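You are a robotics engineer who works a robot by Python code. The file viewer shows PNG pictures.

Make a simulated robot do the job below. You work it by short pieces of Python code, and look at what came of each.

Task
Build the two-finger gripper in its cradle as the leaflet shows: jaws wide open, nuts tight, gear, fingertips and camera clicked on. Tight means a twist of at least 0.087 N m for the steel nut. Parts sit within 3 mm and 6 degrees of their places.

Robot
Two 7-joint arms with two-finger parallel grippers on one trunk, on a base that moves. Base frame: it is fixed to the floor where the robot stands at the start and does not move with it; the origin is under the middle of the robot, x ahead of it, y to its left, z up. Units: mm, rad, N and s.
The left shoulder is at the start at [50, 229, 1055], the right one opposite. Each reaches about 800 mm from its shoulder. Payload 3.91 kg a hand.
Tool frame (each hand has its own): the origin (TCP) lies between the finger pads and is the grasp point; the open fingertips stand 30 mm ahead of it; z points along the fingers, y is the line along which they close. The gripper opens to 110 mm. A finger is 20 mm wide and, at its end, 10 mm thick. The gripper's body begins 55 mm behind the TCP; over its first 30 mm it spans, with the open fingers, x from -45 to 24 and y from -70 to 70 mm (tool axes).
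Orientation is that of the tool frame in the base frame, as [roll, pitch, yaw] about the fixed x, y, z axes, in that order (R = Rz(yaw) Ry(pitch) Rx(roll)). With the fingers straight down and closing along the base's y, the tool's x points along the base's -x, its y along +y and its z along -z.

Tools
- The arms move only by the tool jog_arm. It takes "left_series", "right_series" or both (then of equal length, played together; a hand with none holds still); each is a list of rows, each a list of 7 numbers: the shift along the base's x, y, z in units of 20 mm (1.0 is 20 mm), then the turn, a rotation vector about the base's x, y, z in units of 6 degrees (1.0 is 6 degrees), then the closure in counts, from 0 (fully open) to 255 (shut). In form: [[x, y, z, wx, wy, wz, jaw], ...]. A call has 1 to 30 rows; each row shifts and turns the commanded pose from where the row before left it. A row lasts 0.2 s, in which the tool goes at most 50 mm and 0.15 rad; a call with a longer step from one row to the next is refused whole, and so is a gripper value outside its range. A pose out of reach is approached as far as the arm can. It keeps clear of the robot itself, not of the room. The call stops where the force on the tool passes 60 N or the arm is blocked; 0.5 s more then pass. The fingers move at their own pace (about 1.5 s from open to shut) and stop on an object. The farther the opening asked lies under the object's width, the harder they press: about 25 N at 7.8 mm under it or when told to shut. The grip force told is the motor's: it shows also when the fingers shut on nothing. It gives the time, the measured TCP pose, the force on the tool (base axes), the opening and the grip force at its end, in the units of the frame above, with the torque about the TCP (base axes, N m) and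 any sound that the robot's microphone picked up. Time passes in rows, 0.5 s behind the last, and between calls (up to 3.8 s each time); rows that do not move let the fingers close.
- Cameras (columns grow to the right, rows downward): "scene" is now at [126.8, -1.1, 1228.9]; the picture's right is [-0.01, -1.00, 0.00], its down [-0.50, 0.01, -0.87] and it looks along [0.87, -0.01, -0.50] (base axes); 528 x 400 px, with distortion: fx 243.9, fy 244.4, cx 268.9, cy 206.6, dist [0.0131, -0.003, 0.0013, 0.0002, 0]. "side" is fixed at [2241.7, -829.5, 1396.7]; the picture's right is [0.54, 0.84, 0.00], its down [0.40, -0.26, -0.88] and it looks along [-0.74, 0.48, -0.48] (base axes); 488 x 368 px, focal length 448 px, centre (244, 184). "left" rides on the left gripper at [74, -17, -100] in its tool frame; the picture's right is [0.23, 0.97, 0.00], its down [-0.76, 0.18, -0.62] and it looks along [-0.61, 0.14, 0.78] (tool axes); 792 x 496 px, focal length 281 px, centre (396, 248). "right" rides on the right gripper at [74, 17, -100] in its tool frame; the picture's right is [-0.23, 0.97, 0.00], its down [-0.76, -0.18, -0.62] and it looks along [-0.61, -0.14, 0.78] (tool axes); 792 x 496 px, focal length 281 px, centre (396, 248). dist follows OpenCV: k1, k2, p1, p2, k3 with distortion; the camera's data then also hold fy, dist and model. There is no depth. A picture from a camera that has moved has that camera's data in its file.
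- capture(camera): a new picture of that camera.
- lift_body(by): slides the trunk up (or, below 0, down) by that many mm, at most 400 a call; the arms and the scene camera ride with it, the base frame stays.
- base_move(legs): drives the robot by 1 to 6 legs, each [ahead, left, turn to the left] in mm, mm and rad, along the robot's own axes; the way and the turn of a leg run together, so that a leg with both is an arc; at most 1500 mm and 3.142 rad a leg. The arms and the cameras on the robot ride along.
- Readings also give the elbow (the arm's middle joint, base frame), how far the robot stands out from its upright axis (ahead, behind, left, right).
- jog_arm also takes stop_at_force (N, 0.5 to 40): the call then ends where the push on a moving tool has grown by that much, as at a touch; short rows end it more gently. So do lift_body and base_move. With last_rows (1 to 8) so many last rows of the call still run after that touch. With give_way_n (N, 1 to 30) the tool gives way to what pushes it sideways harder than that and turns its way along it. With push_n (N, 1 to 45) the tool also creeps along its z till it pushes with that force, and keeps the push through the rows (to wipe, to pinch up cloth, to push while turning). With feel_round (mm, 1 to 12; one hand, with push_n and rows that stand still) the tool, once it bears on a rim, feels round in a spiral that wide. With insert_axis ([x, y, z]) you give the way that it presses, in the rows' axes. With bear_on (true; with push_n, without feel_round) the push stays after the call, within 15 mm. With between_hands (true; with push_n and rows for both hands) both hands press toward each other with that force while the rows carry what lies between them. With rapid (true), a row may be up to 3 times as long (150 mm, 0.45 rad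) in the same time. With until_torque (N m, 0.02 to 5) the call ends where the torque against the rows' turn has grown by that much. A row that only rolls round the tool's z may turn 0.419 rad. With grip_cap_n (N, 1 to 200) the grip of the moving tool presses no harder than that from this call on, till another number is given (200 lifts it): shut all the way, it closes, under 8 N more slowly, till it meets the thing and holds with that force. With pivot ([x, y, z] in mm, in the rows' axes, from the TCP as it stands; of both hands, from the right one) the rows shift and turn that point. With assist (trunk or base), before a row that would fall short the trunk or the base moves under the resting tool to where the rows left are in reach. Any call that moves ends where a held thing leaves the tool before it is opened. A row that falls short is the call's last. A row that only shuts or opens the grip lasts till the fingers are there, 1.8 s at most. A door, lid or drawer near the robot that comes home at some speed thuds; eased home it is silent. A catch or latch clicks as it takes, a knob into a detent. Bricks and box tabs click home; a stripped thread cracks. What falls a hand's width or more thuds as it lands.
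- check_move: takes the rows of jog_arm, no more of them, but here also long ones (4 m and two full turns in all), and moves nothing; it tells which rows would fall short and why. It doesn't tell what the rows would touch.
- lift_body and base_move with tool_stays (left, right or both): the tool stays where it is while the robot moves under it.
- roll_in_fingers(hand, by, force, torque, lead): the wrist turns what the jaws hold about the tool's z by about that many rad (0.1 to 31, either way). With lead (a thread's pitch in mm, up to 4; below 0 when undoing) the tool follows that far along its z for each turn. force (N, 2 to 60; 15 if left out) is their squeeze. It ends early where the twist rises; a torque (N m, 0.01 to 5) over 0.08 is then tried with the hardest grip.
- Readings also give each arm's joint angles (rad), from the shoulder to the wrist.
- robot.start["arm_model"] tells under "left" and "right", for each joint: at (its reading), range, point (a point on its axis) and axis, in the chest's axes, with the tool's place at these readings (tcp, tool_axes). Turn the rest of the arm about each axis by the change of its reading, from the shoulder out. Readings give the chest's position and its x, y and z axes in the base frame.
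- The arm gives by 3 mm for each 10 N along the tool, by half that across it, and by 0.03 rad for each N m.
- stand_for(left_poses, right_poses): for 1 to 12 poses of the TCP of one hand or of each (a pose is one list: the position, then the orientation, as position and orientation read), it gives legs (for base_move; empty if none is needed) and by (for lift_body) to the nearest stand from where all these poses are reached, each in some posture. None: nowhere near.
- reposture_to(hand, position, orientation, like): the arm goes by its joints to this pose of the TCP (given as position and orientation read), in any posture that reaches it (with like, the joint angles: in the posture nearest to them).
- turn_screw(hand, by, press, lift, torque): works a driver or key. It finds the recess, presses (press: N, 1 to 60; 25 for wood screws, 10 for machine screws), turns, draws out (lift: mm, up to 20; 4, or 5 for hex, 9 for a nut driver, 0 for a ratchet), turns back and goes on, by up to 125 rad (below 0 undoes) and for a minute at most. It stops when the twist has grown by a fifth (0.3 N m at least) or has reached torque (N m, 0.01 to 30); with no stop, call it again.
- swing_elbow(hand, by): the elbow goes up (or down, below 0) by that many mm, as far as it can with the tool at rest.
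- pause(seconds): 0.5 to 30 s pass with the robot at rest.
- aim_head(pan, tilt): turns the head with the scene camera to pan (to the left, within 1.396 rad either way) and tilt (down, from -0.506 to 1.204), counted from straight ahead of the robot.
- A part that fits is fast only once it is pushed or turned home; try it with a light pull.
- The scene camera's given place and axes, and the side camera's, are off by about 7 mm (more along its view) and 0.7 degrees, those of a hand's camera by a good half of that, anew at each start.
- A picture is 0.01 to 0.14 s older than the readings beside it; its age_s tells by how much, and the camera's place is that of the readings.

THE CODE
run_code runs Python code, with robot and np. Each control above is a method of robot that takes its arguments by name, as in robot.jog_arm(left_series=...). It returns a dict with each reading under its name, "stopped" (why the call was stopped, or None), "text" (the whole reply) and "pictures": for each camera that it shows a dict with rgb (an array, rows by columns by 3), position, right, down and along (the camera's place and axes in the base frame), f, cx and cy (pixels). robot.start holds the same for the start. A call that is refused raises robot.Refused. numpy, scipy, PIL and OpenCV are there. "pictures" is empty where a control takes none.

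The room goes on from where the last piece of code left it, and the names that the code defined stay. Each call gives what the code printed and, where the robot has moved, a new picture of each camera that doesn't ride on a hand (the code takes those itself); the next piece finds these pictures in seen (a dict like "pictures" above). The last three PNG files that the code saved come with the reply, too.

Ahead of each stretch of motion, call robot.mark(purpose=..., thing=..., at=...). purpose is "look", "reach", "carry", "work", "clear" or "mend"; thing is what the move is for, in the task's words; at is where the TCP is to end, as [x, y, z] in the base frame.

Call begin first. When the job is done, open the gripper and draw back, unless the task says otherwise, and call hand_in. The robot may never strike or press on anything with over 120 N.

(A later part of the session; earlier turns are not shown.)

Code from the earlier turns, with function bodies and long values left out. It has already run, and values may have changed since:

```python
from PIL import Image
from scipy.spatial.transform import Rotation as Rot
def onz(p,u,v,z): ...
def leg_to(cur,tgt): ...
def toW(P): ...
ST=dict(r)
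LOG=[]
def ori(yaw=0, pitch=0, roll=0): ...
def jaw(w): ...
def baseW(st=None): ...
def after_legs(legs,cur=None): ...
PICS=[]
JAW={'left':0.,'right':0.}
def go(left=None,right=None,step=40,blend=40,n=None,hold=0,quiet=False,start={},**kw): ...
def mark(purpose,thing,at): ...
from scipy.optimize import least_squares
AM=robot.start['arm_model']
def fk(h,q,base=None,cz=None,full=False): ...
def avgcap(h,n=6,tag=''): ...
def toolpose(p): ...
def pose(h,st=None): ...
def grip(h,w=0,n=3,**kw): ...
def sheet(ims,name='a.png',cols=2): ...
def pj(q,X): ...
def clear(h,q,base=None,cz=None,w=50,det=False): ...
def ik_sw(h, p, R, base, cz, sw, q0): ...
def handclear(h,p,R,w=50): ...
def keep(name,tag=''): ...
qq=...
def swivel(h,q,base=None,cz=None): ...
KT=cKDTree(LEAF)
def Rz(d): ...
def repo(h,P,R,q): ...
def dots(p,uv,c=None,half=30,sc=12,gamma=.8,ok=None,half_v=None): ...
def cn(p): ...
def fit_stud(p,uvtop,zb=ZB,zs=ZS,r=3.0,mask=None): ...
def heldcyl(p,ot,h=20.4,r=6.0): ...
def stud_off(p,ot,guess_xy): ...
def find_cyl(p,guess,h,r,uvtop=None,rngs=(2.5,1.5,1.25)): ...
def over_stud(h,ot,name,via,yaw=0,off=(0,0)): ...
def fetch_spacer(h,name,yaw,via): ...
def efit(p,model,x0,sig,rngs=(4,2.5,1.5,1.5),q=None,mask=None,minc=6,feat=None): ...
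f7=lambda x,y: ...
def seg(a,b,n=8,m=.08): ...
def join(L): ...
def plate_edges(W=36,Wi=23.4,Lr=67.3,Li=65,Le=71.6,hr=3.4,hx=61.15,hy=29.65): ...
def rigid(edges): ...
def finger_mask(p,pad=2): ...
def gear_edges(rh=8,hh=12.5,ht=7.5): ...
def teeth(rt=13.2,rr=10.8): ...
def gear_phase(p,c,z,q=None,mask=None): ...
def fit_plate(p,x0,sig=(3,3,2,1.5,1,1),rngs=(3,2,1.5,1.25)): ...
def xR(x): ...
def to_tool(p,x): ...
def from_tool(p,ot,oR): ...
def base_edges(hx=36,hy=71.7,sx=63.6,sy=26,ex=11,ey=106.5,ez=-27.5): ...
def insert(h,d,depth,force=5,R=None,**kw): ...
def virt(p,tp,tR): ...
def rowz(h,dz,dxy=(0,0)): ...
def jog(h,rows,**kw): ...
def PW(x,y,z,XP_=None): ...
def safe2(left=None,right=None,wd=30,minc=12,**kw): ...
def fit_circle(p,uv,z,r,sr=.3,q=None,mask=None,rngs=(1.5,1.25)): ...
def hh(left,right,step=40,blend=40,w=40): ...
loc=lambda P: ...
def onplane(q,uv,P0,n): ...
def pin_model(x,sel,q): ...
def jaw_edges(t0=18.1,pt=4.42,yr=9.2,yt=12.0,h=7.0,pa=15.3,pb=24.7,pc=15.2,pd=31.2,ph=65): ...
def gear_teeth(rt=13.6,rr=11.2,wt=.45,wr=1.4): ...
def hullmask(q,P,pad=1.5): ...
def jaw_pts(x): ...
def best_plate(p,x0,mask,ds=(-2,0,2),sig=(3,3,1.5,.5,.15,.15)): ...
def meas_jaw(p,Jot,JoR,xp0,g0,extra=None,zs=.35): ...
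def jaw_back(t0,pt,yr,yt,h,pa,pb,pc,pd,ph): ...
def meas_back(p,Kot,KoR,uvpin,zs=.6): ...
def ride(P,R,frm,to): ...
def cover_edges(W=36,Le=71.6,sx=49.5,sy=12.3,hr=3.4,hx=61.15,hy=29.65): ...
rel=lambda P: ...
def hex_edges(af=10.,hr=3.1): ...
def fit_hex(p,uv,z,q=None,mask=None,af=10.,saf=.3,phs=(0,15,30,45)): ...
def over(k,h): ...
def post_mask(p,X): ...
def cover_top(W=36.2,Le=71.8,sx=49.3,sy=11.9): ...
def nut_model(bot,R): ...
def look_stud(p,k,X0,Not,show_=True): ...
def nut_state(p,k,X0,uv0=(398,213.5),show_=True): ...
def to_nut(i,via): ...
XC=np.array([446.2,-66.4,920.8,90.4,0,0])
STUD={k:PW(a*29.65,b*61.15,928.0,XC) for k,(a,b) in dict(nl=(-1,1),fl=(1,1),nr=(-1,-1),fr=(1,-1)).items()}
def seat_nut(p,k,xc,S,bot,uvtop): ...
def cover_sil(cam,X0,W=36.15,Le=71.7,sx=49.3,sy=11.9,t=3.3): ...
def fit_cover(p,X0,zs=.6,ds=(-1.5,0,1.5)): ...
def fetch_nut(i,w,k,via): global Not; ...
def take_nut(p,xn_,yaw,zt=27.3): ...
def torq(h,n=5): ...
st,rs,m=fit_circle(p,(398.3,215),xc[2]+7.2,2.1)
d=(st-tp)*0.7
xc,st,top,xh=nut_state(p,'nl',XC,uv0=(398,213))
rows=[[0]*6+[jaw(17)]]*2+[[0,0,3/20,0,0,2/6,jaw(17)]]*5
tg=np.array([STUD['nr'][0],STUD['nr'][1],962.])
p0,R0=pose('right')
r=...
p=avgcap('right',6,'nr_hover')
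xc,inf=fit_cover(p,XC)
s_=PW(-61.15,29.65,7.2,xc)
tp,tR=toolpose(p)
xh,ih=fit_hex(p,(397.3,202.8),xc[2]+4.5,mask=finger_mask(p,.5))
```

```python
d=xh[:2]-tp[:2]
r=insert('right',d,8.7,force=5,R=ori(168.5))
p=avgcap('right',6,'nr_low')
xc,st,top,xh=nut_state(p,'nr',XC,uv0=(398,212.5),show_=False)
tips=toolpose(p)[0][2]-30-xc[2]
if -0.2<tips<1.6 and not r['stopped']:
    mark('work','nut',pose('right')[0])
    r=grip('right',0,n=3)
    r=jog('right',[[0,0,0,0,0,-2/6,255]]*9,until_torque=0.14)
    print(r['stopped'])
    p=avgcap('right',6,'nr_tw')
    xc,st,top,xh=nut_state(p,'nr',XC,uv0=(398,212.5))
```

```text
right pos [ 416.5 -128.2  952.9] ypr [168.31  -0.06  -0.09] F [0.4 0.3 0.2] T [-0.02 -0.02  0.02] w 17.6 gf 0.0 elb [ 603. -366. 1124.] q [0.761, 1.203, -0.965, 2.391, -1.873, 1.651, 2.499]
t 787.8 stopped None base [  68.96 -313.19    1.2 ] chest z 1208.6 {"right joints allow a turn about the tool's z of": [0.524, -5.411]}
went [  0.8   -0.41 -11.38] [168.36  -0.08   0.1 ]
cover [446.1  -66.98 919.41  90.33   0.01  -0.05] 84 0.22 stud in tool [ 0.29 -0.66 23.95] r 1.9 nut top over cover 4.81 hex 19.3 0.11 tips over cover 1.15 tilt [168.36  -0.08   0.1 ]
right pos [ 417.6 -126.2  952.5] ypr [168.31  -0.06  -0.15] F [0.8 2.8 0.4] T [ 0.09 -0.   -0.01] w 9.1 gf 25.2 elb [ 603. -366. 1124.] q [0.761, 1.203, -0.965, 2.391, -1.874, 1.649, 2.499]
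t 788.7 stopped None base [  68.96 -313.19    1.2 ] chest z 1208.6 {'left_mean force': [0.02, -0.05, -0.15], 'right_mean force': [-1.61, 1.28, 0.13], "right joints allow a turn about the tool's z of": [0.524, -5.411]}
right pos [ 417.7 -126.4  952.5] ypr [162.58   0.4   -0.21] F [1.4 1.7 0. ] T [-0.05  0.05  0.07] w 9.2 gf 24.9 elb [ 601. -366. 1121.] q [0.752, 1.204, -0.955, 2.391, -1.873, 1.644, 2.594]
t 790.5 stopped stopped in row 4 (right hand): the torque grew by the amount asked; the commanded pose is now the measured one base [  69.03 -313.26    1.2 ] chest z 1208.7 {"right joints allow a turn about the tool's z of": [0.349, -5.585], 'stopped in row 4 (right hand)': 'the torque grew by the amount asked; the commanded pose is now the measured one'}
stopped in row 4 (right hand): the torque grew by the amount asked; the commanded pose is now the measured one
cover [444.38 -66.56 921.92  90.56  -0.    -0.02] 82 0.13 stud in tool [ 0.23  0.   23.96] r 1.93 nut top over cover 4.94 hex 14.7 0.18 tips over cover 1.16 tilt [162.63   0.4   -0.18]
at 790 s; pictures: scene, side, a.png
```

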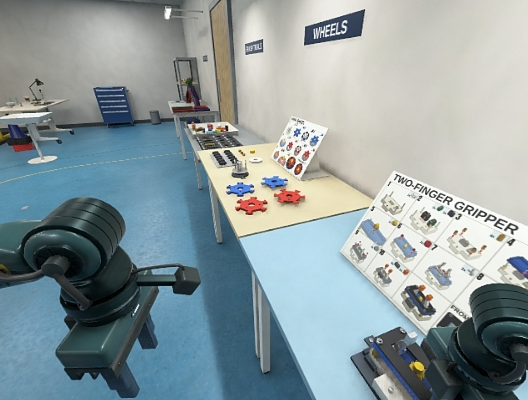

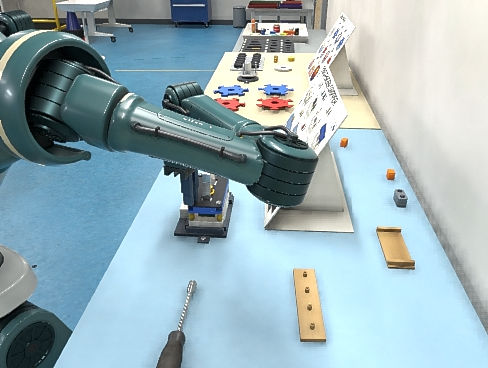

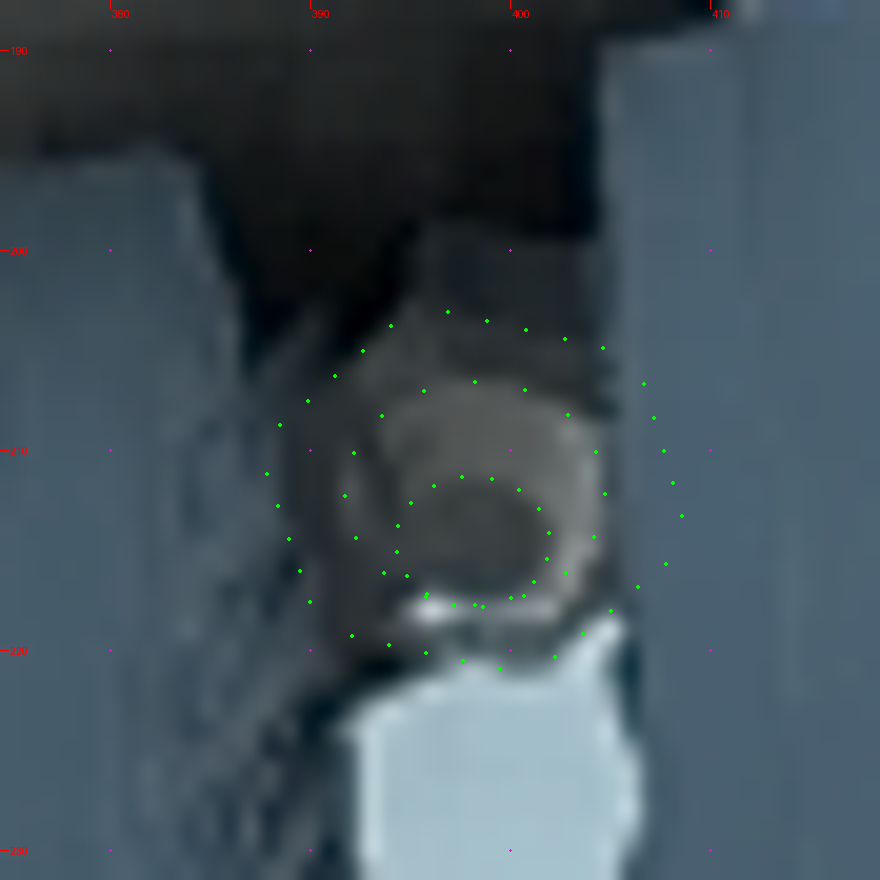

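```python
for L in LOG[:45]:
    b=baseW(L);pl_=toW(L['left_position']);pr=toW(L['right_position'])
    print(L['time'],'base',b[:2].round(0),round(np.degrees(b[2])),'cz',round(L['chest position'][2]),'L',pl_.round(0),np.round(L['left_joint angles'],2),toW(L['left_elbow']).round(0),'R',pr.round(0),L['stands out'])
```

```text
13.0 base [-0. -0.] 0 cz 1055 L [ 598.  108. 1076.] [ 2.01  0.46 -1.66  1.47 -1.76  1.37 -2.11] [ 309.  346. 1174.] R [ 481. -188. 1130.] [624.0, 295.0, 413.0, 443.0]
16.4 base [-0. -0.] 0 cz 1055 L [ 598.  108. 1076.] [ 2.    0.46 -1.66  1.47 -1.76  1.37 -2.11] [ 308.  352. 1173.] R [ 368. -383.  973.] [624.0, 295.0, 414.0, 594.0]
17.5 base [-0. -0.] 0 cz 1056 L [ 598.  108. 1076.] [ 2.    0.46 -1.66  1.47 -1.76  1.37 -2.11] [ 308.  347. 1174.] R [ 368. -378.  902.] [624.0, 295.0, 414.0, 597.0]
18.5 base [-0. -0.] 0 cz 1056 L [ 598.  108. 1076.] [ 2.    0.46 -1.66  1.47 -1.76  1.37 -2.11] [ 308.  347. 1174.] R [ 368. -377.  904.] [624.0, 295.0, 414.0, 597.0]
21.9 base [-0. -0.] 0 cz 1055 L [ 598.  108. 1076.] [ 2.01  0.46 -1.66  1.47 -1.76  1.37 -2.11] [ 310.  349. 1176.] R [ 446. -105.  964.] [624.0, 295.0, 414.0, 434.0]
22.7 base [ 0. -0.] 0 cz 1055 L [ 598.  108. 1076.] [ 2.01  0.46 -1.66  1.47 -1.76  1.37 -2.11] [ 310.  349. 1176.] R [ 445. -105.  941.] [624.0, 295.0, 414.0, 437.0]
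24.6 base [-0. -0.] 0 cz 1055 L [ 598.  108. 1076.] [ 2.01  0.46 -1.66  1.47 -1.76  1.37 -2.11] [ 307.  350. 1176.] R [ 445. -106.  916.] [624.0, 295.0, 414.0, 438.0]
25.8 base [-0. -0.] 0 cz 1055 L [ 598.  108. 1076.] [ 2.01  0.46 -1.66  1.47 -1.76  1.37 -2.11] [ 310.  349. 1171.] R [ 445. -106.  916.] [624.0, 295.0, 414.0, 438.0]
29.1 base [-0. -0.] 0 cz 1055 L [ 421.  400. 1060.] [ 2.12  1.18 -1.66  1.61 -1.33  1.98 -1.7 ] [ 167.  506. 1126.] R [ 400. -201. 1060.] [480.0, 295.0, 567.0, 507.0]
32.2 base [-0. -0.] 0 cz 1280 L [ 420.  399. 1284.] [ 2.14  1.18 -1.69  1.61 -1.33  1.97 -1.71] [ 167.  505. 1353.] R [ 401. -200. 1284.] [480.0, 295.0, 568.0, 507.0]
36.3 base [ 74. 166.] -84 cz 1280 L [ 514. -213. 1284.] [ 2.14  1.18 -1.68  1.61 -1.33  1.97 -1.7 ] [ 595.   50. 1355.] R [ -83. -252. 1284.] [480.0, 295.0, 568.0, 507.0]
40.4 base [ 74. 166.] -84 cz 1277 L [ 813.  198. 1186.] [ 1.29  2.18 -1.25  1.1  -1.34  1.78 -2.03] [ 555.  317. 1328.] R [ -84. -252. 1284.] [447.0, 295.0, 811.0, 507.0]
42.2 base [ 74. 166.] -84 cz 1280 L [ 813.  198. 1186.] [ 0.53  2.28 -1.46  1.11 -0.54  1.38 -2.31] [ 543.  258. 1443.] R [ -83. -252. 1285.] [447.0, 295.0, 805.0, 507.0]
44.2 base [ 74. 166.] -84 cz 1280 L [813. 187. 982.] [ 0.76  1.95 -1.88  1.08 -0.49  0.99 -2.35] [ 593.  240. 1343.] R [ -84. -252. 1284.] [447.0, 295.0, 806.0, 507.0]
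46.1 base [ 74. 166.] -84 cz 1279 L [810. 188. 909.] [ 0.88  1.77 -2.18  0.97 -0.28  0.88 -2.47] [ 607.  209. 1299.] R [ -84. -252. 1284.] [447.0, 295.0, 799.0, 507.0]
46.6 base [ 74. 166.] -84 cz 1280 L [810. 188. 908.] [ 0.88  1.77 -2.18  0.97 -0.28  0.88 -2.47] [ 607.  209. 1299.] R [ -84. -252. 1284.] [447.0, 295.0, 799.0, 507.0]
51.9 base [ 74. 166.] -84 cz 1280 L [448. -54. 968.] [-0.34  1.92 -0.43  2.43 -2.13  0.74  1.02] [ 607.  121. 1368.] R [ -84. -252. 1284.] [447.0, 295.0, 595.0, 507.0]
52.7 base [ 74. 166.] -84 cz 1280 L [447. -52. 945.] [-0.41  1.8  -0.38  2.39 -2.22  0.81  1.02] [ 613.  123. 1330.] R [ -83. -252. 1284.] [447.0, 295.0, 602.0, 507.0]
54.9 base [ 74. 166.] -84 cz 1280 L [446. -54. 920.] [-0.47  1.64 -0.32  2.34 -2.27  0.91  0.94] [ 620.  148. 1284.] R [ -84. -252. 1284.] [447.0, 295.0, 604.0, 507.0]
55.6 base [ 74. 166.] -84 cz 1280 L [446. -54. 920.] [-0.47  1.64 -0.32  2.34 -2.27  0.91  0.94] [ 614.  145. 1285.] R [ -84. -252. 1284.] [447.0, 295.0, 604.0, 507.0]
57.4 base [ 74. 166.] -84 cz 1280 L [483. -55. 989.] [-0.34  2.17 -0.47  2.34 -1.76  0.52  0.49] [ 572.   92. 1432.] R [ -84. -252. 1284.] [447.0, 295.0, 562.0, 507.0]
61.3 base [117.  54.] -6 cz 1278 L [417. 411. 989.] [-0.34  2.17 -0.47  2.35 -1.77  0.52  0.49] [ 289.  534. 1431.] R [ 489. -183. 1285.] [447.0, 295.0, 562.0, 507.0]
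64.8 base [117.  54.] -6 cz 1280 L [ 629.  465. 1020.] [ 1.27  1.21 -1.39  1.46 -1.66  1.45 -1.57] [ 342.  550. 1244.] R [ 489. -183. 1285.] [527.0, 295.0, 570.0, 507.0]
66.2 base [117.  54.] -6 cz 1280 L [735. 434. 946.] [ 1.24  0.72 -1.4   0.71 -1.7   1.35 -2.08] [ 441.  444. 1204.] R [ 489. -182. 1285.] [637.0, 295.0, 489.0, 507.0]
67.8 base [117.  54.] -6 cz 1280 L [737. 436. 888.] [ 1.16  0.58 -1.39  0.45 -1.68  1.24 -2.21] [ 453.  407. 1177.] R [ 489. -182. 1285.] [638.0, 295.0, 490.0, 507.0]
68.6 base [117.  54.] -6 cz 1280 L [737. 436. 888.] [ 1.16  0.58 -1.39  0.45 -1.68  1.24 -2.21] [ 453.  406. 1177.] R [ 489. -182. 1285.] [638.0, 295.0, 490.0, 507.0]
73.1 base [117.  54.] -6 cz 1281 L [478.  -7. 978.] [ 1.22  0.21 -1.56  1.74 -1.92  1.57 -1.49] [ 483.  291. 1174.] R [ 599. -369.  939.] [574.0, 295.0, 319.0, 518.0]
74.2 base [117.  54.] -6 cz 1281 L [476.  -3. 966.] [ 1.2   0.22 -1.58  1.75 -1.94  1.55 -1.5 ] [ 480.  298. 1167.] R [ 599. -370.  939.] [574.0, 295.0, 324.0, 518.0]
77.0 base [117.  54.] -6 cz 1281 L [477.  -3. 919.] [ 1.14  0.2  -1.64  1.67 -2.01  1.47 -1.52] [ 471.  293. 1150.] R [ 599. -369.  939.] [573.0, 295.0, 324.0, 518.0]
78.2 base [117.  54.] -6 cz 1281 L [477.  -3. 919.] [ 1.14  0.21 -1.64  1.67 -2.01  1.47 -1.52] [ 471.  293. 1150.] R [ 599. -370.  939.] [574.0, 295.0, 324.0, 518.0]
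82.5 base [117.  54.] -6 cz 1281 L [ 439.  288. 1008.] [ 1.04  1.28 -1.35  2.39 -1.88  1.48 -0.4 ] [ 317.  563. 1228.] R [ 600. -372.  890.] [576.0, 295.0, 583.0, 504.0]
83.5 base [117.  54.] -6 cz 1281 L [ 439.  288. 1008.] [ 1.04  1.28 -1.35  2.39 -1.88  1.48 -0.4 ] [ 317.  563. 1228.] R [ 600. -372.  890.] [576.0, 295.0, 583.0, 504.0]
87.1 base [117.  54.] -6 cz 1277 L [ 439.  288. 1009.] [ 1.05  1.29 -1.34  2.39 -1.87  1.49 -0.4 ] [ 314.  561. 1227.] R [417.  -2. 972.] [408.0, 295.0, 583.0, 368.0]
89.9 base [117.  54.] -6 cz 1277 L [ 439.  288. 1009.] [ 1.05  1.29 -1.34  2.39 -1.87  1.49 -0.4 ] [ 314.  561. 1227.] R [419.  -4. 922.] [410.0, 295.0, 583.0, 363.0]
90.7 base [117.  54.] -6 cz 1277 L [ 439.  288. 1009.] [ 1.05  1.29 -1.34  2.39 -1.87  1.49 -0.4 ] [ 314.  561. 1227.] R [419.  -4. 922.] [410.0, 295.0, 583.0, 363.0]
93.7 base [117.  54.] -6 cz 1281 L [ 439.  288. 1009.] [ 1.04  1.28 -1.35  2.38 -1.88  1.48 -0.4 ] [ 313.  560. 1230.] R [ 530. -260.  929.] [495.0, 295.0, 583.0, 529.0]
95.0 base [117.  54.] -6 cz 1281 L [ 439.  288. 1009.] [ 1.04  1.28 -1.35  2.38 -1.88  1.48 -0.4 ] [ 313.  560. 1230.] R [ 530. -258.  891.] [495.0, 295.0, 583.0, 520.0]
95.8 base [117.  54.] -6 cz 1281 L [ 439.  288. 1009.] [ 1.04  1.28 -1.35  2.38 -1.88  1.48 -0.4 ] [ 313.  560. 1230.] R [ 530. -258.  891.] [495.0, 295.0, 583.0, 520.0]
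98.2 base [117.  54.] -6 cz 1280 L [ 439.  288. 1009.] [ 1.04  1.28 -1.35  2.38 -1.88  1.48 -0.4 ] [ 313.  560. 1230.] R [ 422. -126.  972.] [378.0, 295.0, 583.0, 493.0]
100.1 base [117.  54.] -6 cz 1280 L [ 439.  288. 1009.] [ 1.04  1.28 -1.35  2.38 -1.88  1.48 -0.4 ] [ 313.  560. 1230.] R [ 416. -127.  958.] [373.0, 295.0, 583.0, 493.0]
102.4 base [117.  54.] -6 cz 1280 L [ 439.  288. 1009.] [ 1.04  1.28 -1.35  2.38 -1.88  1.48 -0.4 ] [ 313.  560. 1230.] R [ 417. -126.  923.] [373.0, 295.0, 583.0, 486.0]
103.2 base [117.  54.] -6 cz 1280 L [ 439.  288. 1009.] [ 1.04  1.28 -1.35  2.38 -1.88  1.48 -0.4 ] [ 313.  560. 1230.] R [ 416. -125.  922.] [372.0, 295.0, 583.0, 485.0]
107.2 base [117.  54.] -6 cz 1279 L [ 439.  288. 1009.] [ 1.05  1.29 -1.34  2.39 -1.87  1.49 -0.4 ] [ 318.  561. 1226.] R [ 493. -168.  929.] [462.0, 295.0, 583.0, 500.0]
108.4 base [117.  54.] -6 cz 1279 L [ 439.  288. 1009.] [ 1.05  1.29 -1.34  2.39 -1.87  1.49 -0.4 ] [ 318.  561. 1226.] R [ 493. -169.  891.] [462.0, 295.0, 583.0, 492.0]
109.3 base [117.  54.] -6 cz 1279 L [ 439.  288. 1009.] [ 1.05  1.29 -1.34  2.39 -1.87  1.49 -0.4 ] [ 318.  561. 1226.] R [ 493. -169.  891.] [462.0, 295.0, 583.0, 492.0]
at 790 s; pictures: none, as the robot has not moved
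```

```python
def armclear(h,q,base,cz):
    J=fk(h,q,base,cz,True)[2];u=np.linspace(0,1,60)[:,None]
    A=J[3]*(1-u)+J[5]*u;d=KT.query(A)[0];i=d.argmin()
    return round(d[i]),round(float(u[i,0]*301)),round(KT.query(J[5])[0])
CZ=1280
parts={'cam':((886,34,860),1.3),'or1':((887.3,159.5,860),2),'or2':((788,366,860),-25.5),'or2b':((788,366,860),64.5)}
for by in (140,165,200,300,380):
  for hd in (-84,):
    B=np.array([75,by,np.radians(hd)])
    for k,(gp,yaw) in parts.items():
        for pit in (10,):
            R=ori(yaw,pit);P=np.array(gp,float)-27*R[:,2]
            out=[]
            for sw in (0,15,30,45):
                q,D=ik_sw('left',P,R,B,CZ,sw,[0.76,1.95,-1.88,1.08,-0.49,0.99,-2.0])
                out.append((sw,armclear('left',q,B,CZ)) if q is not None else (sw,None))
                if sw==15: q15=q
            print(by,hd,k,round(D),[float(v) for v in handclear('left',P,R,60)],out,None if q15 is None else q15.round(2))
```

```text
140 -84 cam 584 [35.0, 20.0, -0.0] [(0, (43, 168, 137)), (15, (43, 168, 136)), (30, (42, 168, 136)), (45, (36, 163, 136))] [ 1.33  1.45 -2.54  0.73 -0.58  0.71 -2.72]
140 -84 or1 581 [87.0, 18.0, -0.0] [(0, None), (15, None), (30, None), (45, None)] None
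140 -84 or2 560 [53.0, 93.0, -0.0] [(0, (15, 209, 91)), (15, None), (30, None), (45, None)] None
140 -84 or2b 552 [25.0, 67.0, -0.0] [(0, (15, 214, 74)), (15, (15, 214, 74)), (30, None), (45, None)] [ 0.29  1.58 -2.54  1.03  0.93  0.67 -2.88]
165 -84 cam 588 [35.0, 20.0, -0.0] [(0, (41, 163, 137)), (15, (41, 163, 136)), (30, (39, 163, 136)), (45, (34, 158, 136))] [ 1.32  1.39 -2.54  0.68 -0.56  0.74 -2.69]
165 -84 or1 580 [87.0, 18.0, -0.0] [(0, (48, 168, 139)), (15, (48, 168, 139)), (30, (48, 168, 139)), (45, (48, 168, 139))] [ 1.21  1.6  -2.54  0.78 -0.38  0.65 -2.97]
165 -84 or2 548 [53.0, 93.0, -0.0] [(0, (17, 209, 91)), (15, None), (30, None), (45, None)] None
165 -84 or2b 543 [25.0, 67.0, -0.0] [(0, None), (15, None), (30, None), (45, None)] None
200 -84 cam 595 [35.0, 20.0, -0.0] [(0, (35, 163, 136)), (15, (36, 163, 136)), (30, (34, 158, 136)), (45, (30, 158, 136))] [ 1.27  1.29 -2.54  0.59 -0.5   0.78 -2.68]
200 -84 or1 580 [87.0, 18.0, -0.0] [(0, (48, 168, 141)), (15, (48, 168, 140)), (30, (45, 168, 140)), (45, (38, 163, 140))] [ 1.28  1.56 -2.54  0.77 -0.5   0.67 -2.86]
200 -84 or2 534 [53.0, 93.0, -0.0] [(0, None), (15, None), (30, None), (45, None)] None
200 -84 or2b 532 [25.0, 67.0, -0.0] [(0, (21, 230, 75)), (15, (22, 230, 75)), (30, (25, 230, 75)), (45, (28, 230, 75))] [ 1.16  1.97 -2.51  1.16 -0.73  0.54 -1.84]
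300 -84 cam 627 [35.0, 20.0, -0.0] [(0, None), (15, None), (30, None), (45, None)] None
300 -84 or1 591 [87.0, 18.0, -0.0] [(0, (41, 163, 140)), (15, (41, 163, 140)), (30, (39, 158, 140)), (45, (35, 153, 140))] [ 1.3   1.36 -2.54  0.65 -0.53  0.75 -2.69]
300 -84 or2 503 [53.0, 93.0, -0.0] [(0, (63, 235, 90)), (15, (71, 245, 90)), (30, (77, 250, 90)), (45, None)] [ 0.93  1.93 -2.29  1.34 -0.33  0.35  2.64]
300 -84 or2b 511 [25.0, 67.0, -0.0] [(0, (29, 230, 75)), (15, (33, 235, 75)), (30, (38, 235, 75)), (45, (43, 240, 75))] [ 0.71  1.84 -2.06  1.29 -0.83  0.52 -1.52]
380 -84 cam 662 [35.0, 20.0, -0.0] [(0, None), (15, None), (30, None), (45, None)] None
380 -84 or1 612 [87.0, 18.0, -0.0] [(0, None), (15, None), (30, None), (45, None)] None
380 -84 or2 492 [53.0, 93.0, -0.0] [(0, (69, 240, 90)), (15, (77, 250, 90)), (30, (83, 260, 90)), (45, (87, 275, 90))] [ 0.49  1.84 -1.83  1.4  -0.47  0.3   2.95]
380 -84 or2b 508 [25.0, 67.0, -0.0] [(0, (33, 235, 75)), (15, (39, 235, 75)), (30, (45, 240, 75)), (45, (50, 245, 75))] [ 0.03  1.78 -1.36  1.31 -0.84  0.54 -1.35]
at 790 s; pictures: none, as the robot has not moved
```

```python
D_=KT.data;top_=D_[D_[:,2]>1115];print(len(D_),top_.min(0),top_.max(0))
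for y in (-100,0,100,200,300):
    m=top_[np.abs(top_[:,1]-y)<4];print(y,m.round(0)[:4].tolist())
def geo2(P,R,B,cz,sw):
    Rb=Rot.from_euler('z',B[2]).as_matrix();S=Rb@np.array([50,229,0])+[B[0],B[1],cz]
    Wp=np.array(P)-R[:,2]*190;d=Wp-S;D=np.linalg.norm(d);a,b=310.,301.
    if D>600: return None
    e=d/D;up=np.array([0,0,1.])-e*e[2];up/=np.linalg.norm(up);out=np.cross(up,e)
    x=(a*a-b*b+D*D)/(2*D);E=S+e*x+np.sqrt(max(a*a-x*x,0))*(up*np.cos(np.radians(sw))+out*np.sin(np.radians(sw)))
    u=np.linspace(0,1,60)[:,None];return round(KT.query(E*(1-u)+Wp*u)[0].min()),round(D),E.round(0)
for k in('cam','or1'):
    gp,yaw=parts[k];gp=(gp[0],gp[1],862)
    for pit in(0,5,10,15,20):
        R=ori(yaw,pit);P=np.array(gp,float)-30*R[:,2]
        print(k,pit,[float(v) for v in handclear('left',P,R,60)],[geo2(P,R,np.array([75,140,np.radians(-84)]),1283,sw) for sw in(0,)],[geo2(P,R,np.array([105,140,np.radians(-84)]),1283,sw) for sw in(0,)])
```

```text
7608 [ 714. -110. 1119.] [ 723.  313. 1119.]
-100 [[723.0, -100.0, 1119.0]]
0 [[721.0, 2.0, 1119.0], [721.0, -3.0, 1119.0]]
100 [[719.0, 99.0, 1119.0]]
200 [[716.0, 201.0, 1119.0]]
300 [[714.0, 303.0, 1119.0], [714.0, 298.0, 1119.0]]
cam 0 [61.0, 5.0, 5.0] [None] [(67, 589, array([ 644.,   69., 1257.]))]
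cam 5 [48.0, 13.0, 5.0] [(44, 600, array([ 611.,   70., 1236.]))] [(70, 572, array([ 644.,   67., 1281.]))]
cam 10 [35.0, 21.0, 5.0] [(48, 583, array([ 614.,   68., 1265.]))] [(66, 555, array([ 644.,   66., 1298.]))]
cam 15 [24.0, 29.0, 5.0] [(44, 567, array([ 614.,   66., 1283.]))] [(58, 540, array([ 643.,   64., 1309.]))]
cam 20 [14.0, 37.0, 5.0] [(35, 553, array([ 614.,   64., 1294.]))] [(47, 526, array([ 642.,   62., 1316.]))]
or1 0 [98.0, 3.0, 5.0] [None] [(72, 587, array([ 646.,  140., 1261.]))]
or1 5 [90.0, 11.0, 5.0] [(48, 597, array([ 614.,  139., 1242.]))] [(74, 569, array([ 647.,  140., 1284.]))]
or1 10 [84.0, 19.0, 5.0] [(52, 580, array([ 617.,  139., 1269.]))] [(70, 552, array([ 646.,  141., 1300.]))]
or1 15 [79.0, 27.0, 5.0] [(48, 564, array([ 617.,  140., 1286.]))] [(62, 536, array([ 645.,  141., 1311.]))]
or1 20 [76.0, 35.0, 5.0] [(39, 549, array([ 617.,  140., 1297.]))] [(51, 522, array([ 645.,  142., 1318.]))]
at 790 s; pictures: none, as the robot has not moved
```

```python
from PIL import ImageDraw
def rob2W(P,b): 
    return np.array(P,float)@Rz(np.degrees(b[2])).T+[b[0],b[1],0]
ims=[]
for pid in (127,[P_['id'] for P_ in PICS if P_['tag']=='nl_roll5'][0]):
    P_=[x for x in PICS if x['id']==pid][0];q_=cn(P_);b=P_['base']
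    im=Image.fromarray((255*(P_['rgb']/255.)**.7).astype(np.uint8)).resize((1584,992));dr=ImageDraw.Draw(im)
    for z,col in((850,'red'),(750,'yellow'),(950,'magenta')):
        for y in(0,-50,-100,-130,-160,-190):
            uv=pj(q_,rob2W([[x,y,z] for x in np.linspace(-100,100,9)],b))*2
            dr.line([tuple(v) for v in uv],fill=col,width=1);dr.text(tuple(uv[4]),str(-y),fill=col)
    ims.append(im.crop((0,0,800,992)))
W_=Image.new('RGB',(1600,992));W_.paste(ims[0],(0,0));W_.paste(ims[1],(800,0));W_.save('a.png')
s=keep('side');Image.fromarray(s['rgb']).resize((1464,1104)).save('b.png')
```

```text
at 790 s; pictures: a.png, b.png
```

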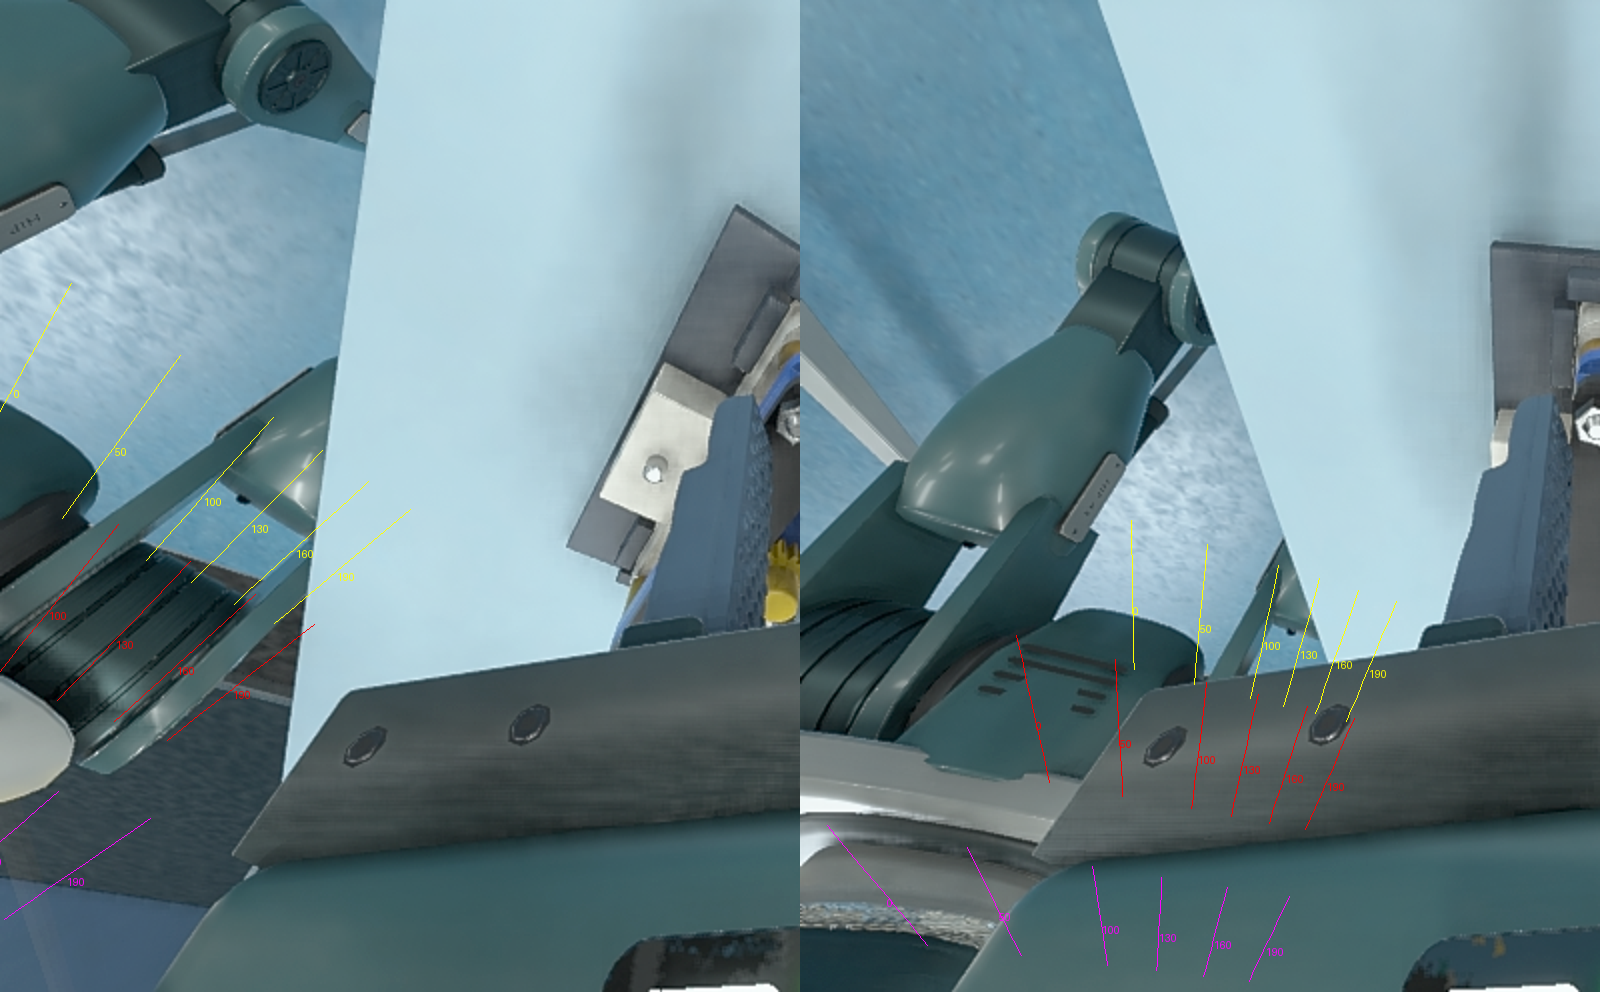

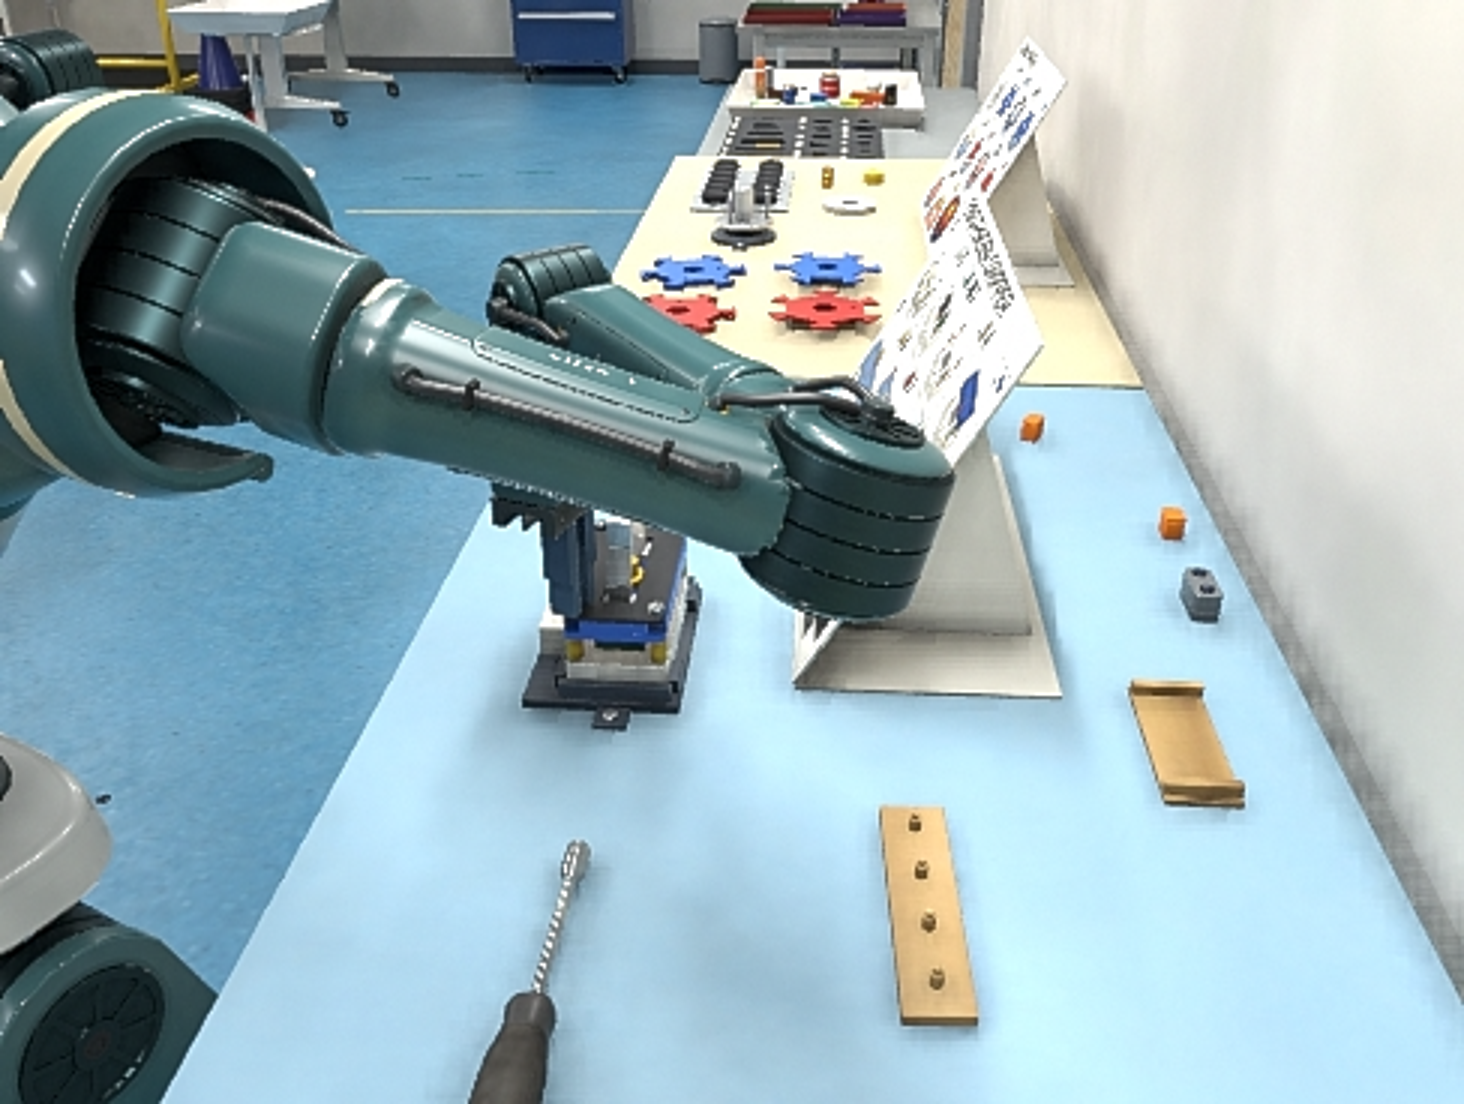

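```python
m=AM['left'];print(np.round(m['point'],0).tolist());print(np.round(m['axis'],2).tolist());print(m['at'],m['tcp'])
def fclear(q,B,cz):
    J=fk('left',q,B,cz,True)[2];ax=J[5]-J[4];ax/=np.linalg.norm(ax);s=np.linspace(0,300,101)[:,None]
    A=J[5]-ax*s;d=KT.query(A)[0];i=d.argmin();return round(d[i],1),int(s[i,0])
from scipy.optimize import minimize
def bestq(P,R,B,cz,q0):
    rg=np.array(AM['left']['range'])
    def res(q):
        t,Rt,pts=fk('left',q,B,cz,True);return np.concatenate([t-P,200*Rot.from_matrix(Rt@R.T).as_rotvec(),[.01*(pts[3][2]-1600)]])
    s_=least_squares(res,np.clip(q0,rg[:,0]+.05,rg[:,1]-.05),bounds=(rg[:,0]+.03,rg[:,1]-.03),max_nfev=80)
    return s_.x,np.linalg.norm(s_.fun[:6])
for hd in(-84,-90):
  for by in(100,130,160,190):
    B=np.array([75,by,np.radians(hd)]);S=rob2W([50,229,0],B)
    for k in('cam','or1'):
        gp,yaw=parts[k];gp=(gp[0],gp[1],863);o=[]
        for pit in(7,10,13):
            R=ori(yaw,pit);P=np.array(gp,float)-30*R[:,2];b=None
            for q0 in([1.2,1.5,-2.4,.75,-.5,.7,-2.6],[0.3,1.55,-1.7,.75,-.3,.7,-2.6],[-.5,1.55,-1.0,.75,0,.7,-2.6]):
                q,e=bestq(P,R,B,1282,q0)
                if e<1 and(b is None or fclear(q,B,1282)[0]>b[0][0]): b=(fclear(q,B,1282),q)
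            o.append(None if b is None else (pit,b[0],round(swivel('left',b[1],B,1282))))
            if pit==10: qq=None if b is None else b[1].round(2)
        print(hd,by,S[:2].round(0),k,o,qq)
```

```text
[[50.0, 165.0, 0.0], [50.0, 229.0, 0.0], [121.0, 279.0, 34.0], [294.0, 378.0, 121.0], [338.0, 305.0, 170.0], [396.0, 130.0, 257.0], [396.0, 130.0, 202.0]]
[[0.0, -1.0, 0.0], [-0.43, 0.0, 0.9], [-0.76, -0.53, -0.36], [0.54, -0.22, -0.81], [-0.29, 0.86, -0.43], [0.95, 0.32, 0.0], [-0.0, 0.0, 1.0]]
[2.01306, 0.562, -1.30481, 1.65475, -1.11457, 2.00992, -1.89194] [396.2, 129.6, 67.1]
-84 100 [308.  74.] cam [(7, (np.float64(59.6), 132), 18), (10, (np.float64(57.1), 126), 26), (13, (np.float64(57.1), 111), 6)] [ 1.39  1.56 -2.54  0.8  -0.66  0.7  -2.75]
-84 100 [308.  74.] or1 [(7, (np.float64(41.8), 144), 49), None, None] None
-84 130 [308. 104.] cam [(7, (np.float64(57.9), 135), 19), (10, (np.float64(56.2), 126), 26), (13, (np.float64(51.8), 120), 32)] [ 1.39  1.5  -2.54  0.77 -0.66  0.71 -2.7 ]
-84 130 [308. 104.] or1 [(7, (np.float64(49.1), 141), 41), None, (13, (np.float64(55.3), 114), 19)] None
-84 160 [308. 134.] cam [(7, (np.float64(54.7), 138), 18), (10, (np.float64(54.5), 129), 25), (13, (np.float64(51.2), 120), 30)] [ 1.37  1.42 -2.54  0.72 -0.63  0.73 -2.67]
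-84 160 [308. 134.] or1 [(7, (np.float64(59.5), 135), 22), (10, (np.float64(60.4), 123), 16), (13, (np.float64(58.3), 114), 12)] [ 1.19  1.62 -2.49  0.79 -0.4   0.66 -2.97]
-84 190 [308. 164.] cam [(7, (np.float64(49.2), 141), 16), (10, (np.float64(51.3), 132), 23), (13, (np.float64(49.3), 120), 28)] [ 1.33  1.34 -2.54  0.65 -0.57  0.76 -2.66]
-84 190 [308. 164.] or1 [(7, (np.float64(62.2), 135), 14), (10, (np.float64(62.3), 123), 10), (13, (np.float64(59.6), 114), 7)] [-1.04  1.63 -0.37  0.8  -0.26  0.64 -2.97]
-90 100 [304.  50.] cam [(7, (np.float64(57.5), 132), 14), (10, (np.float64(57.8), 120), 10), (13, (np.float64(55.3), 111), 7)] [ 1.04  1.61 -2.45  0.77 -0.25  0.66 -2.97]
-90 100 [304.  50.] or1 [None, (10, (np.float64(30.7), 135), 57), (13, (np.float64(32.4), 126), 50)] [ 1.93  2.06 -2.54  0.65 -1.16  0.89 -2.97]
-90 130 [304.  80.] cam [(7, (np.float64(57.2), 132), 6), (10, (np.float64(57.1), 123), 11), (13, (np.float64(54.8), 111), 3)] [-1.06  1.59 -0.33  0.75 -0.3   0.67 -2.9 ]
-90 130 [304.  80.] or1 [(7, (np.float64(36.2), 144), 54), (10, (np.float64(33.6), 135), 57), (13, (np.float64(35.7), 126), 50)] [ 1.92  2.03 -2.54  0.7  -1.2   0.88 -2.87]
-90 160 [304. 110.] cam [(7, (np.float64(54.6), 135), 7), (10, (np.float64(54.9), 126), 17), (13, (np.float64(53.3), 114), 11)] [ 1.24  1.53 -2.54  0.72 -0.44  0.71 -2.79]
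-90 160 [304. 110.] or1 [(7, (np.float64(39.9), 147), 53), (10, (np.float64(27.8), 141), 67), None] [-1.12  1.1   0.68  0.74 -1.41  0.94 -2.77]
-90 190 [304. 140.] cam [(7, (np.float64(50.1), 138), 7), (10, (np.float64(52.1), 126), 16), (13, (np.float64(49.8), 120), 24)] [ 1.23  1.46 -2.54  0.66 -0.43  0.74 -2.75]
-90 190 [304. 140.] or1 [None, None, None] None
at 790 s; pictures: none, as the robot has not moved
```

```python
def family(P,R,B,cz,q0,sws):
    out=[];q=np.array(q0,float)
    for sw in sws:
        def res(q):
            t,Rt,pts=fk('left',q,B,cz,True);return np.concatenate([t-P,200*Rot.from_matrix(Rt@R.T).as_rotvec(),[swivel('left',q,B,cz)-sw]])
        s_=least_squares(res,q);q=s_.x;out.append((sw,q.round(2).tolist(),float(fclear(q,B,cz)[0]),round(s_.cost,1)))
    return out
for by in(170,200,230):
    B=np.array([75,by,np.radians(-84)])
    for k in('cam','or1'):
        gp,yaw=parts[k];R=ori(yaw,10);P=np.array((gp[0],gp[1],863.))-30*R[:,2]
        print(by,k)
        for o in family(P,R,B,1282,[1.4,1.6,-2.2,.75,-.9,.8,-2.5],(60,45,35,25,15,5)): print('   ',o)
```

```text
170 cam
    (60, [6.33, 1.4, -6.93, 0.7, -1.31, 0.92, -2.5], 37.8, np.float64(0.0))
    (45, [6.86, 1.45, -7.7, 0.7, -1.04, 0.84, -2.54], 46.6, np.float64(0.0))
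    (35, [7.32, 1.44, -8.33, 0.7, -0.84, 0.79, -2.59], 50.7, np.float64(0.0))
    (25, [7.62, 1.4, -8.79, 0.7, -0.63, 0.75, -2.66], 53.5, np.float64(0.0))
    (15, [7.76, 1.35, -9.09, 0.7, -0.41, 0.72, -2.74], 54.8, np.float64(0.0))
    (5, [7.82, 1.29, -9.31, 0.7, -0.18, 0.7, -2.83], 55.0, np.float64(0.0))
170 or1
    (60, [2.09, 1.87, -2.68, 0.8, -1.32, 0.88, -2.67], 37.8, np.float64(0.0))
    (45, [1.92, 1.78, -2.76, 0.8, -1.04, 0.79, -2.73], 48.6, np.float64(0.0))
    (35, [1.79, 1.72, -2.79, 0.8, -0.84, 0.73, -2.79], 54.1, np.float64(0.0))
    (25, [1.57, 1.65, -2.73, 0.8, -0.61, 0.69, -2.86], 58.3, np.float64(0.0))
    (15, [0.75, 1.6, -2.07, 0.8, -0.38, 0.65, -2.96], 61.1, np.float64(0.0))
    (5, [-0.95, 1.63, -0.54, 0.8, -0.13, 0.64, -3.07], 62.4, np.float64(0.0))
200 cam
    (60, [0.46, 1.36, -1.07, 0.62, -1.29, 0.94, -2.49], 35.5, np.float64(0.0))
    (45, [0.85, 1.38, -1.69, 0.62, -1.02, 0.87, -2.53], 43.3, np.float64(0.0))
    (35, [1.09, 1.36, -2.1, 0.62, -0.82, 0.82, -2.58], 46.8, np.float64(0.0))
    (25, [1.27, 1.33, -2.44, 0.62, -0.62, 0.79, -2.63], 49.2, np.float64(0.0))
    (15, [1.38, 1.28, -2.71, 0.62, -0.4, 0.76, -2.7], 50.3, np.float64(0.0))
    (5, [1.43, 1.23, -2.93, 0.62, -0.18, 0.75, -2.78], 50.3, np.float64(0.0))
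200 or1
    (60, [2.19, 1.82, -2.79, 0.8, -1.33, 0.89, -2.61], 39.3, np.float64(0.0))
    (45, [2.05, 1.73, -2.89, 0.8, -1.05, 0.79, -2.66], 49.9, np.float64(0.0))
    (35, [1.92, 1.66, -2.92, 0.8, -0.85, 0.74, -2.72], 55.2, np.float64(0.0))
    (25, [1.57, 1.6, -2.74, 0.8, -0.63, 0.69, -2.8], 59.1, np.float64(0.0))
    (15, [2.11, 1.53, -3.44, 0.8, -0.39, 0.66, -2.9], 61.6, np.float64(0.0))
    (5, [1.88, 1.46, -3.37, 0.8, -0.14, 0.64, -3.01], 62.6, np.float64(0.0))
230 cam
    (60, [0.73, 1.28, -1.33, 0.49, -1.26, 0.97, -2.51], 30.8, np.float64(0.0))
    (45, [0.95, 1.28, -1.8, 0.49, -0.98, 0.91, -2.55], 37.1, np.float64(0.0))
    (35, [1.08, 1.27, -2.1, 0.49, -0.79, 0.88, -2.58], 40.0, np.float64(0.0))
    (25, [1.19, 1.24, -2.37, 0.49, -0.59, 0.85, -2.63], 42.0, np.float64(0.0))
    (15, [1.26, 1.21, -2.61, 0.49, -0.39, 0.83, -2.68], 42.8, np.float64(0.0))
    (5, [1.31, 1.17, -2.82, 0.49, -0.18, 0.82, -2.73], 42.7, np.float64(0.0))
230 or1
    (60, [2.38, 1.78, -2.98, 0.78, -1.33, 0.89, -2.56], 40.2, np.float64(0.0))
    (45, [2.34, 1.68, -3.18, 0.78, -1.05, 0.8, -2.61], 50.5, np.float64(0.0))
    (35, [2.52, 1.62, -3.52, 0.78, -0.85, 0.75, -2.67], 55.5, np.float64(0.0))
    (25, [1.37, 1.54, -2.53, 0.78, -0.64, 0.7, -2.74], 59.0, np.float64(0.0))
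    (15, [1.73, 1.48, -3.05, 0.78, -0.4, 0.67, -2.83], 61.2, np.float64(0.0))
    (5, [1.73, 1.41, -3.22, 0.78, -0.16, 0.65, -2.94], 61.9, np.float64(0.0))
at 790 s; pictures: none, as the robot has not moved
```

```python
p0,R0=pose('right')
tg=np.array([395,-150,1050.])
mark('clear','nut',tg)
JAW['right']=jaw(19)
r=jog('right',[[0]*6+[jaw(19)]]*2)
r=go(right=[(p0+[0,0,30],R0,19),(tg,ori(175),30)],step=30,blend=25)
B0=baseW();leg=leg_to(B0,[69,160,np.radians(-84)]);print(leg)
for u in np.linspace(0,1,9):
    b=after_legs([np.array(leg)*u],B0)
    print(b[:2].round(0),round(np.degrees(b[2])),[ (round(clear(h,ST[h+'_joint angles'],b,None,50)),fk(h,ST[h+'_joint angles'],b)[0].round(0).tolist(),fk(h,ST[h+'_joint angles'],b,None,True)[2][3].round(0).tolist()) for h in('left','right')])
```

```text
right pos [ 417.7 -126.3  952.5] ypr [162.58   0.4   -0.21] F [-0.1 -0.8  0.5] T [ 0.   -0.02  0.01] w 19.1 gf 0.0 elb [ 604. -366. 1124.] q [0.752, 1.204, -0.955, 2.389, -1.873, 1.644, 2.594]
t 791.2 stopped None base [  68.96 -313.19    1.2 ] chest z 1208.6 {'left_mean force': [-0.22, -0.02, 0.07], 'right_mean force': [0.11, 0.24, 0.17], "right joints allow a turn about the tool's z of": [0.349, -5.585]}
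right pos [ 398.9 -148.  1048.8] ypr [174.73  -0.    -0.15] F [ 0.8 -0.2 -0.8] T [-0.   -0.01  0.  ] w 30.6 gf 0.0 elb [ 609. -345. 1151.] q [1.002, 1.194, -0.819, 2.515, -1.518, 1.859, 2.548]
t 792.9 stopped None base [  68.96 -313.19    1.2 ] chest z 1209.5 {"right joints allow a turn about the tool's z of": [0.349, -5.411]}
[-86.04283616192674, 643.3049527792069, -2.666076571675237]
[  69. -313.] 69 [(537, [18.0, 46.0, 1050.0], [-276.0, 88.0, 1189.0]), (207, [397.0, -146.0, 1048.0], [606.0, -345.0, 1152.0])]
[  -5. -281.] 50 [(502, [64.0, 75.0, 1050.0], [-200.0, 210.0, 1189.0]), (262, [359.0, -231.0, 1048.0], [492.0, -487.0, 1152.0])]
[ -65. -227.] 31 [(446, [117.0, 87.0, 1050.0], [-89.0, 301.0, 1189.0]), (336, [296.0, -299.0, 1048.0], [337.0, -584.0, 1152.0])]
[-104. -156.] 11 [(394, [171.0, 81.0, 1050.0], [47.0, 351.0, 1189.0]), (419, [214.0, -342.0, 1048.0], [160.0, -625.0, 1152.0])]
[-117.  -77.] -8 [(350, [220.0, 58.0, 1050.0], [191.0, 353.0, 1189.0]), (498, [122.0, -356.0, 1048.0], [-22.0, -606.0, 1152.0])]
[-104.    3.] -27 [(315, [259.0, 20.0, 1050.0], [328.0, 308.0, 1189.0]), (562, [31.0, -340.0, 1048.0], [-187.0, -528.0, 1152.0])]
[-65.  74.] -46 [(217, [283.0, -29.0, 1050.0], [443.0, 221.0, 1189.0]), (620, [-50.0, -294.0, 1048.0], [-317.0, -401.0, 1152.0])]
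[ -5. 128.] -65 [(149, [290.0, -83.0, 1050.0], [523.0, 101.0, 1189.0]), (667, [-111.0, -224.0, 1048.0], [-399.0, -238.0, 1152.0])]
[ 69. 160.] -84 [(120, [279.0, -136.0, 1050.0], [559.0, -38.0, 1189.0]), (700, [-146.0, -139.0, 1048.0], [-423.0, -58.0, 1152.0])]
at 793 s; pictures: scene, side
```

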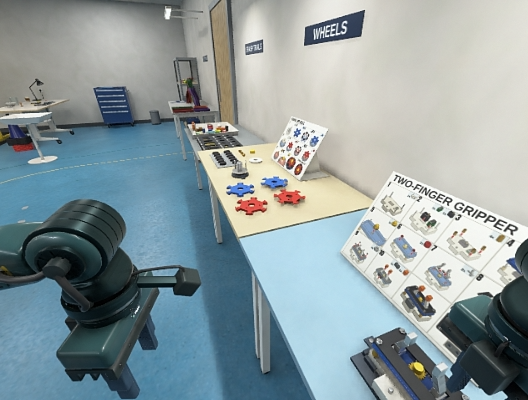

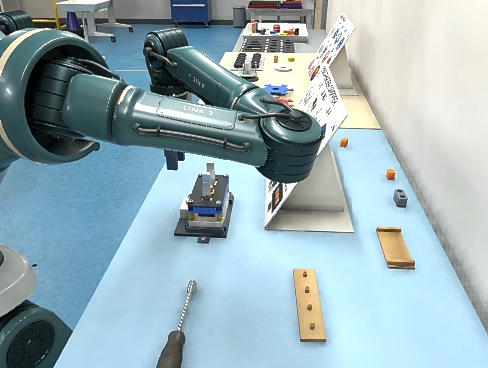

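```python
s=keep('scene')
for uv in[(265,372),(258,356),(219,242)]: print(uv,onz(s,*uv,0).round(0))
for uv in[(240,236),(368,208),(315,398)]: print(uv,onz(s,*uv,850).round(0))
p=avgcap('right',4,'after nuts');Image.fromarray(p['rgb']).resize((1584,992),Image.LANCZOS).save('a.png')
P_=[x for x in PICS if x['tag']=='nl_roll2'][0]
Image.fromarray(P_['rgb'][120:400,520:792]).resize((1360,1400),Image.LANCZOS).save('b.png')
```

```text
(265, 372) [349. 440.   0.]
(258, 356) [342. 529.   0.]
(219, 242) [ 346. 1602.    0.]
(240, 236) [284. 502. 850.]
(368, 208) [853. 492. 850.]
(315, 398) [278. -27. 850.]
at 793 s; pictures: a.png, b.png
```

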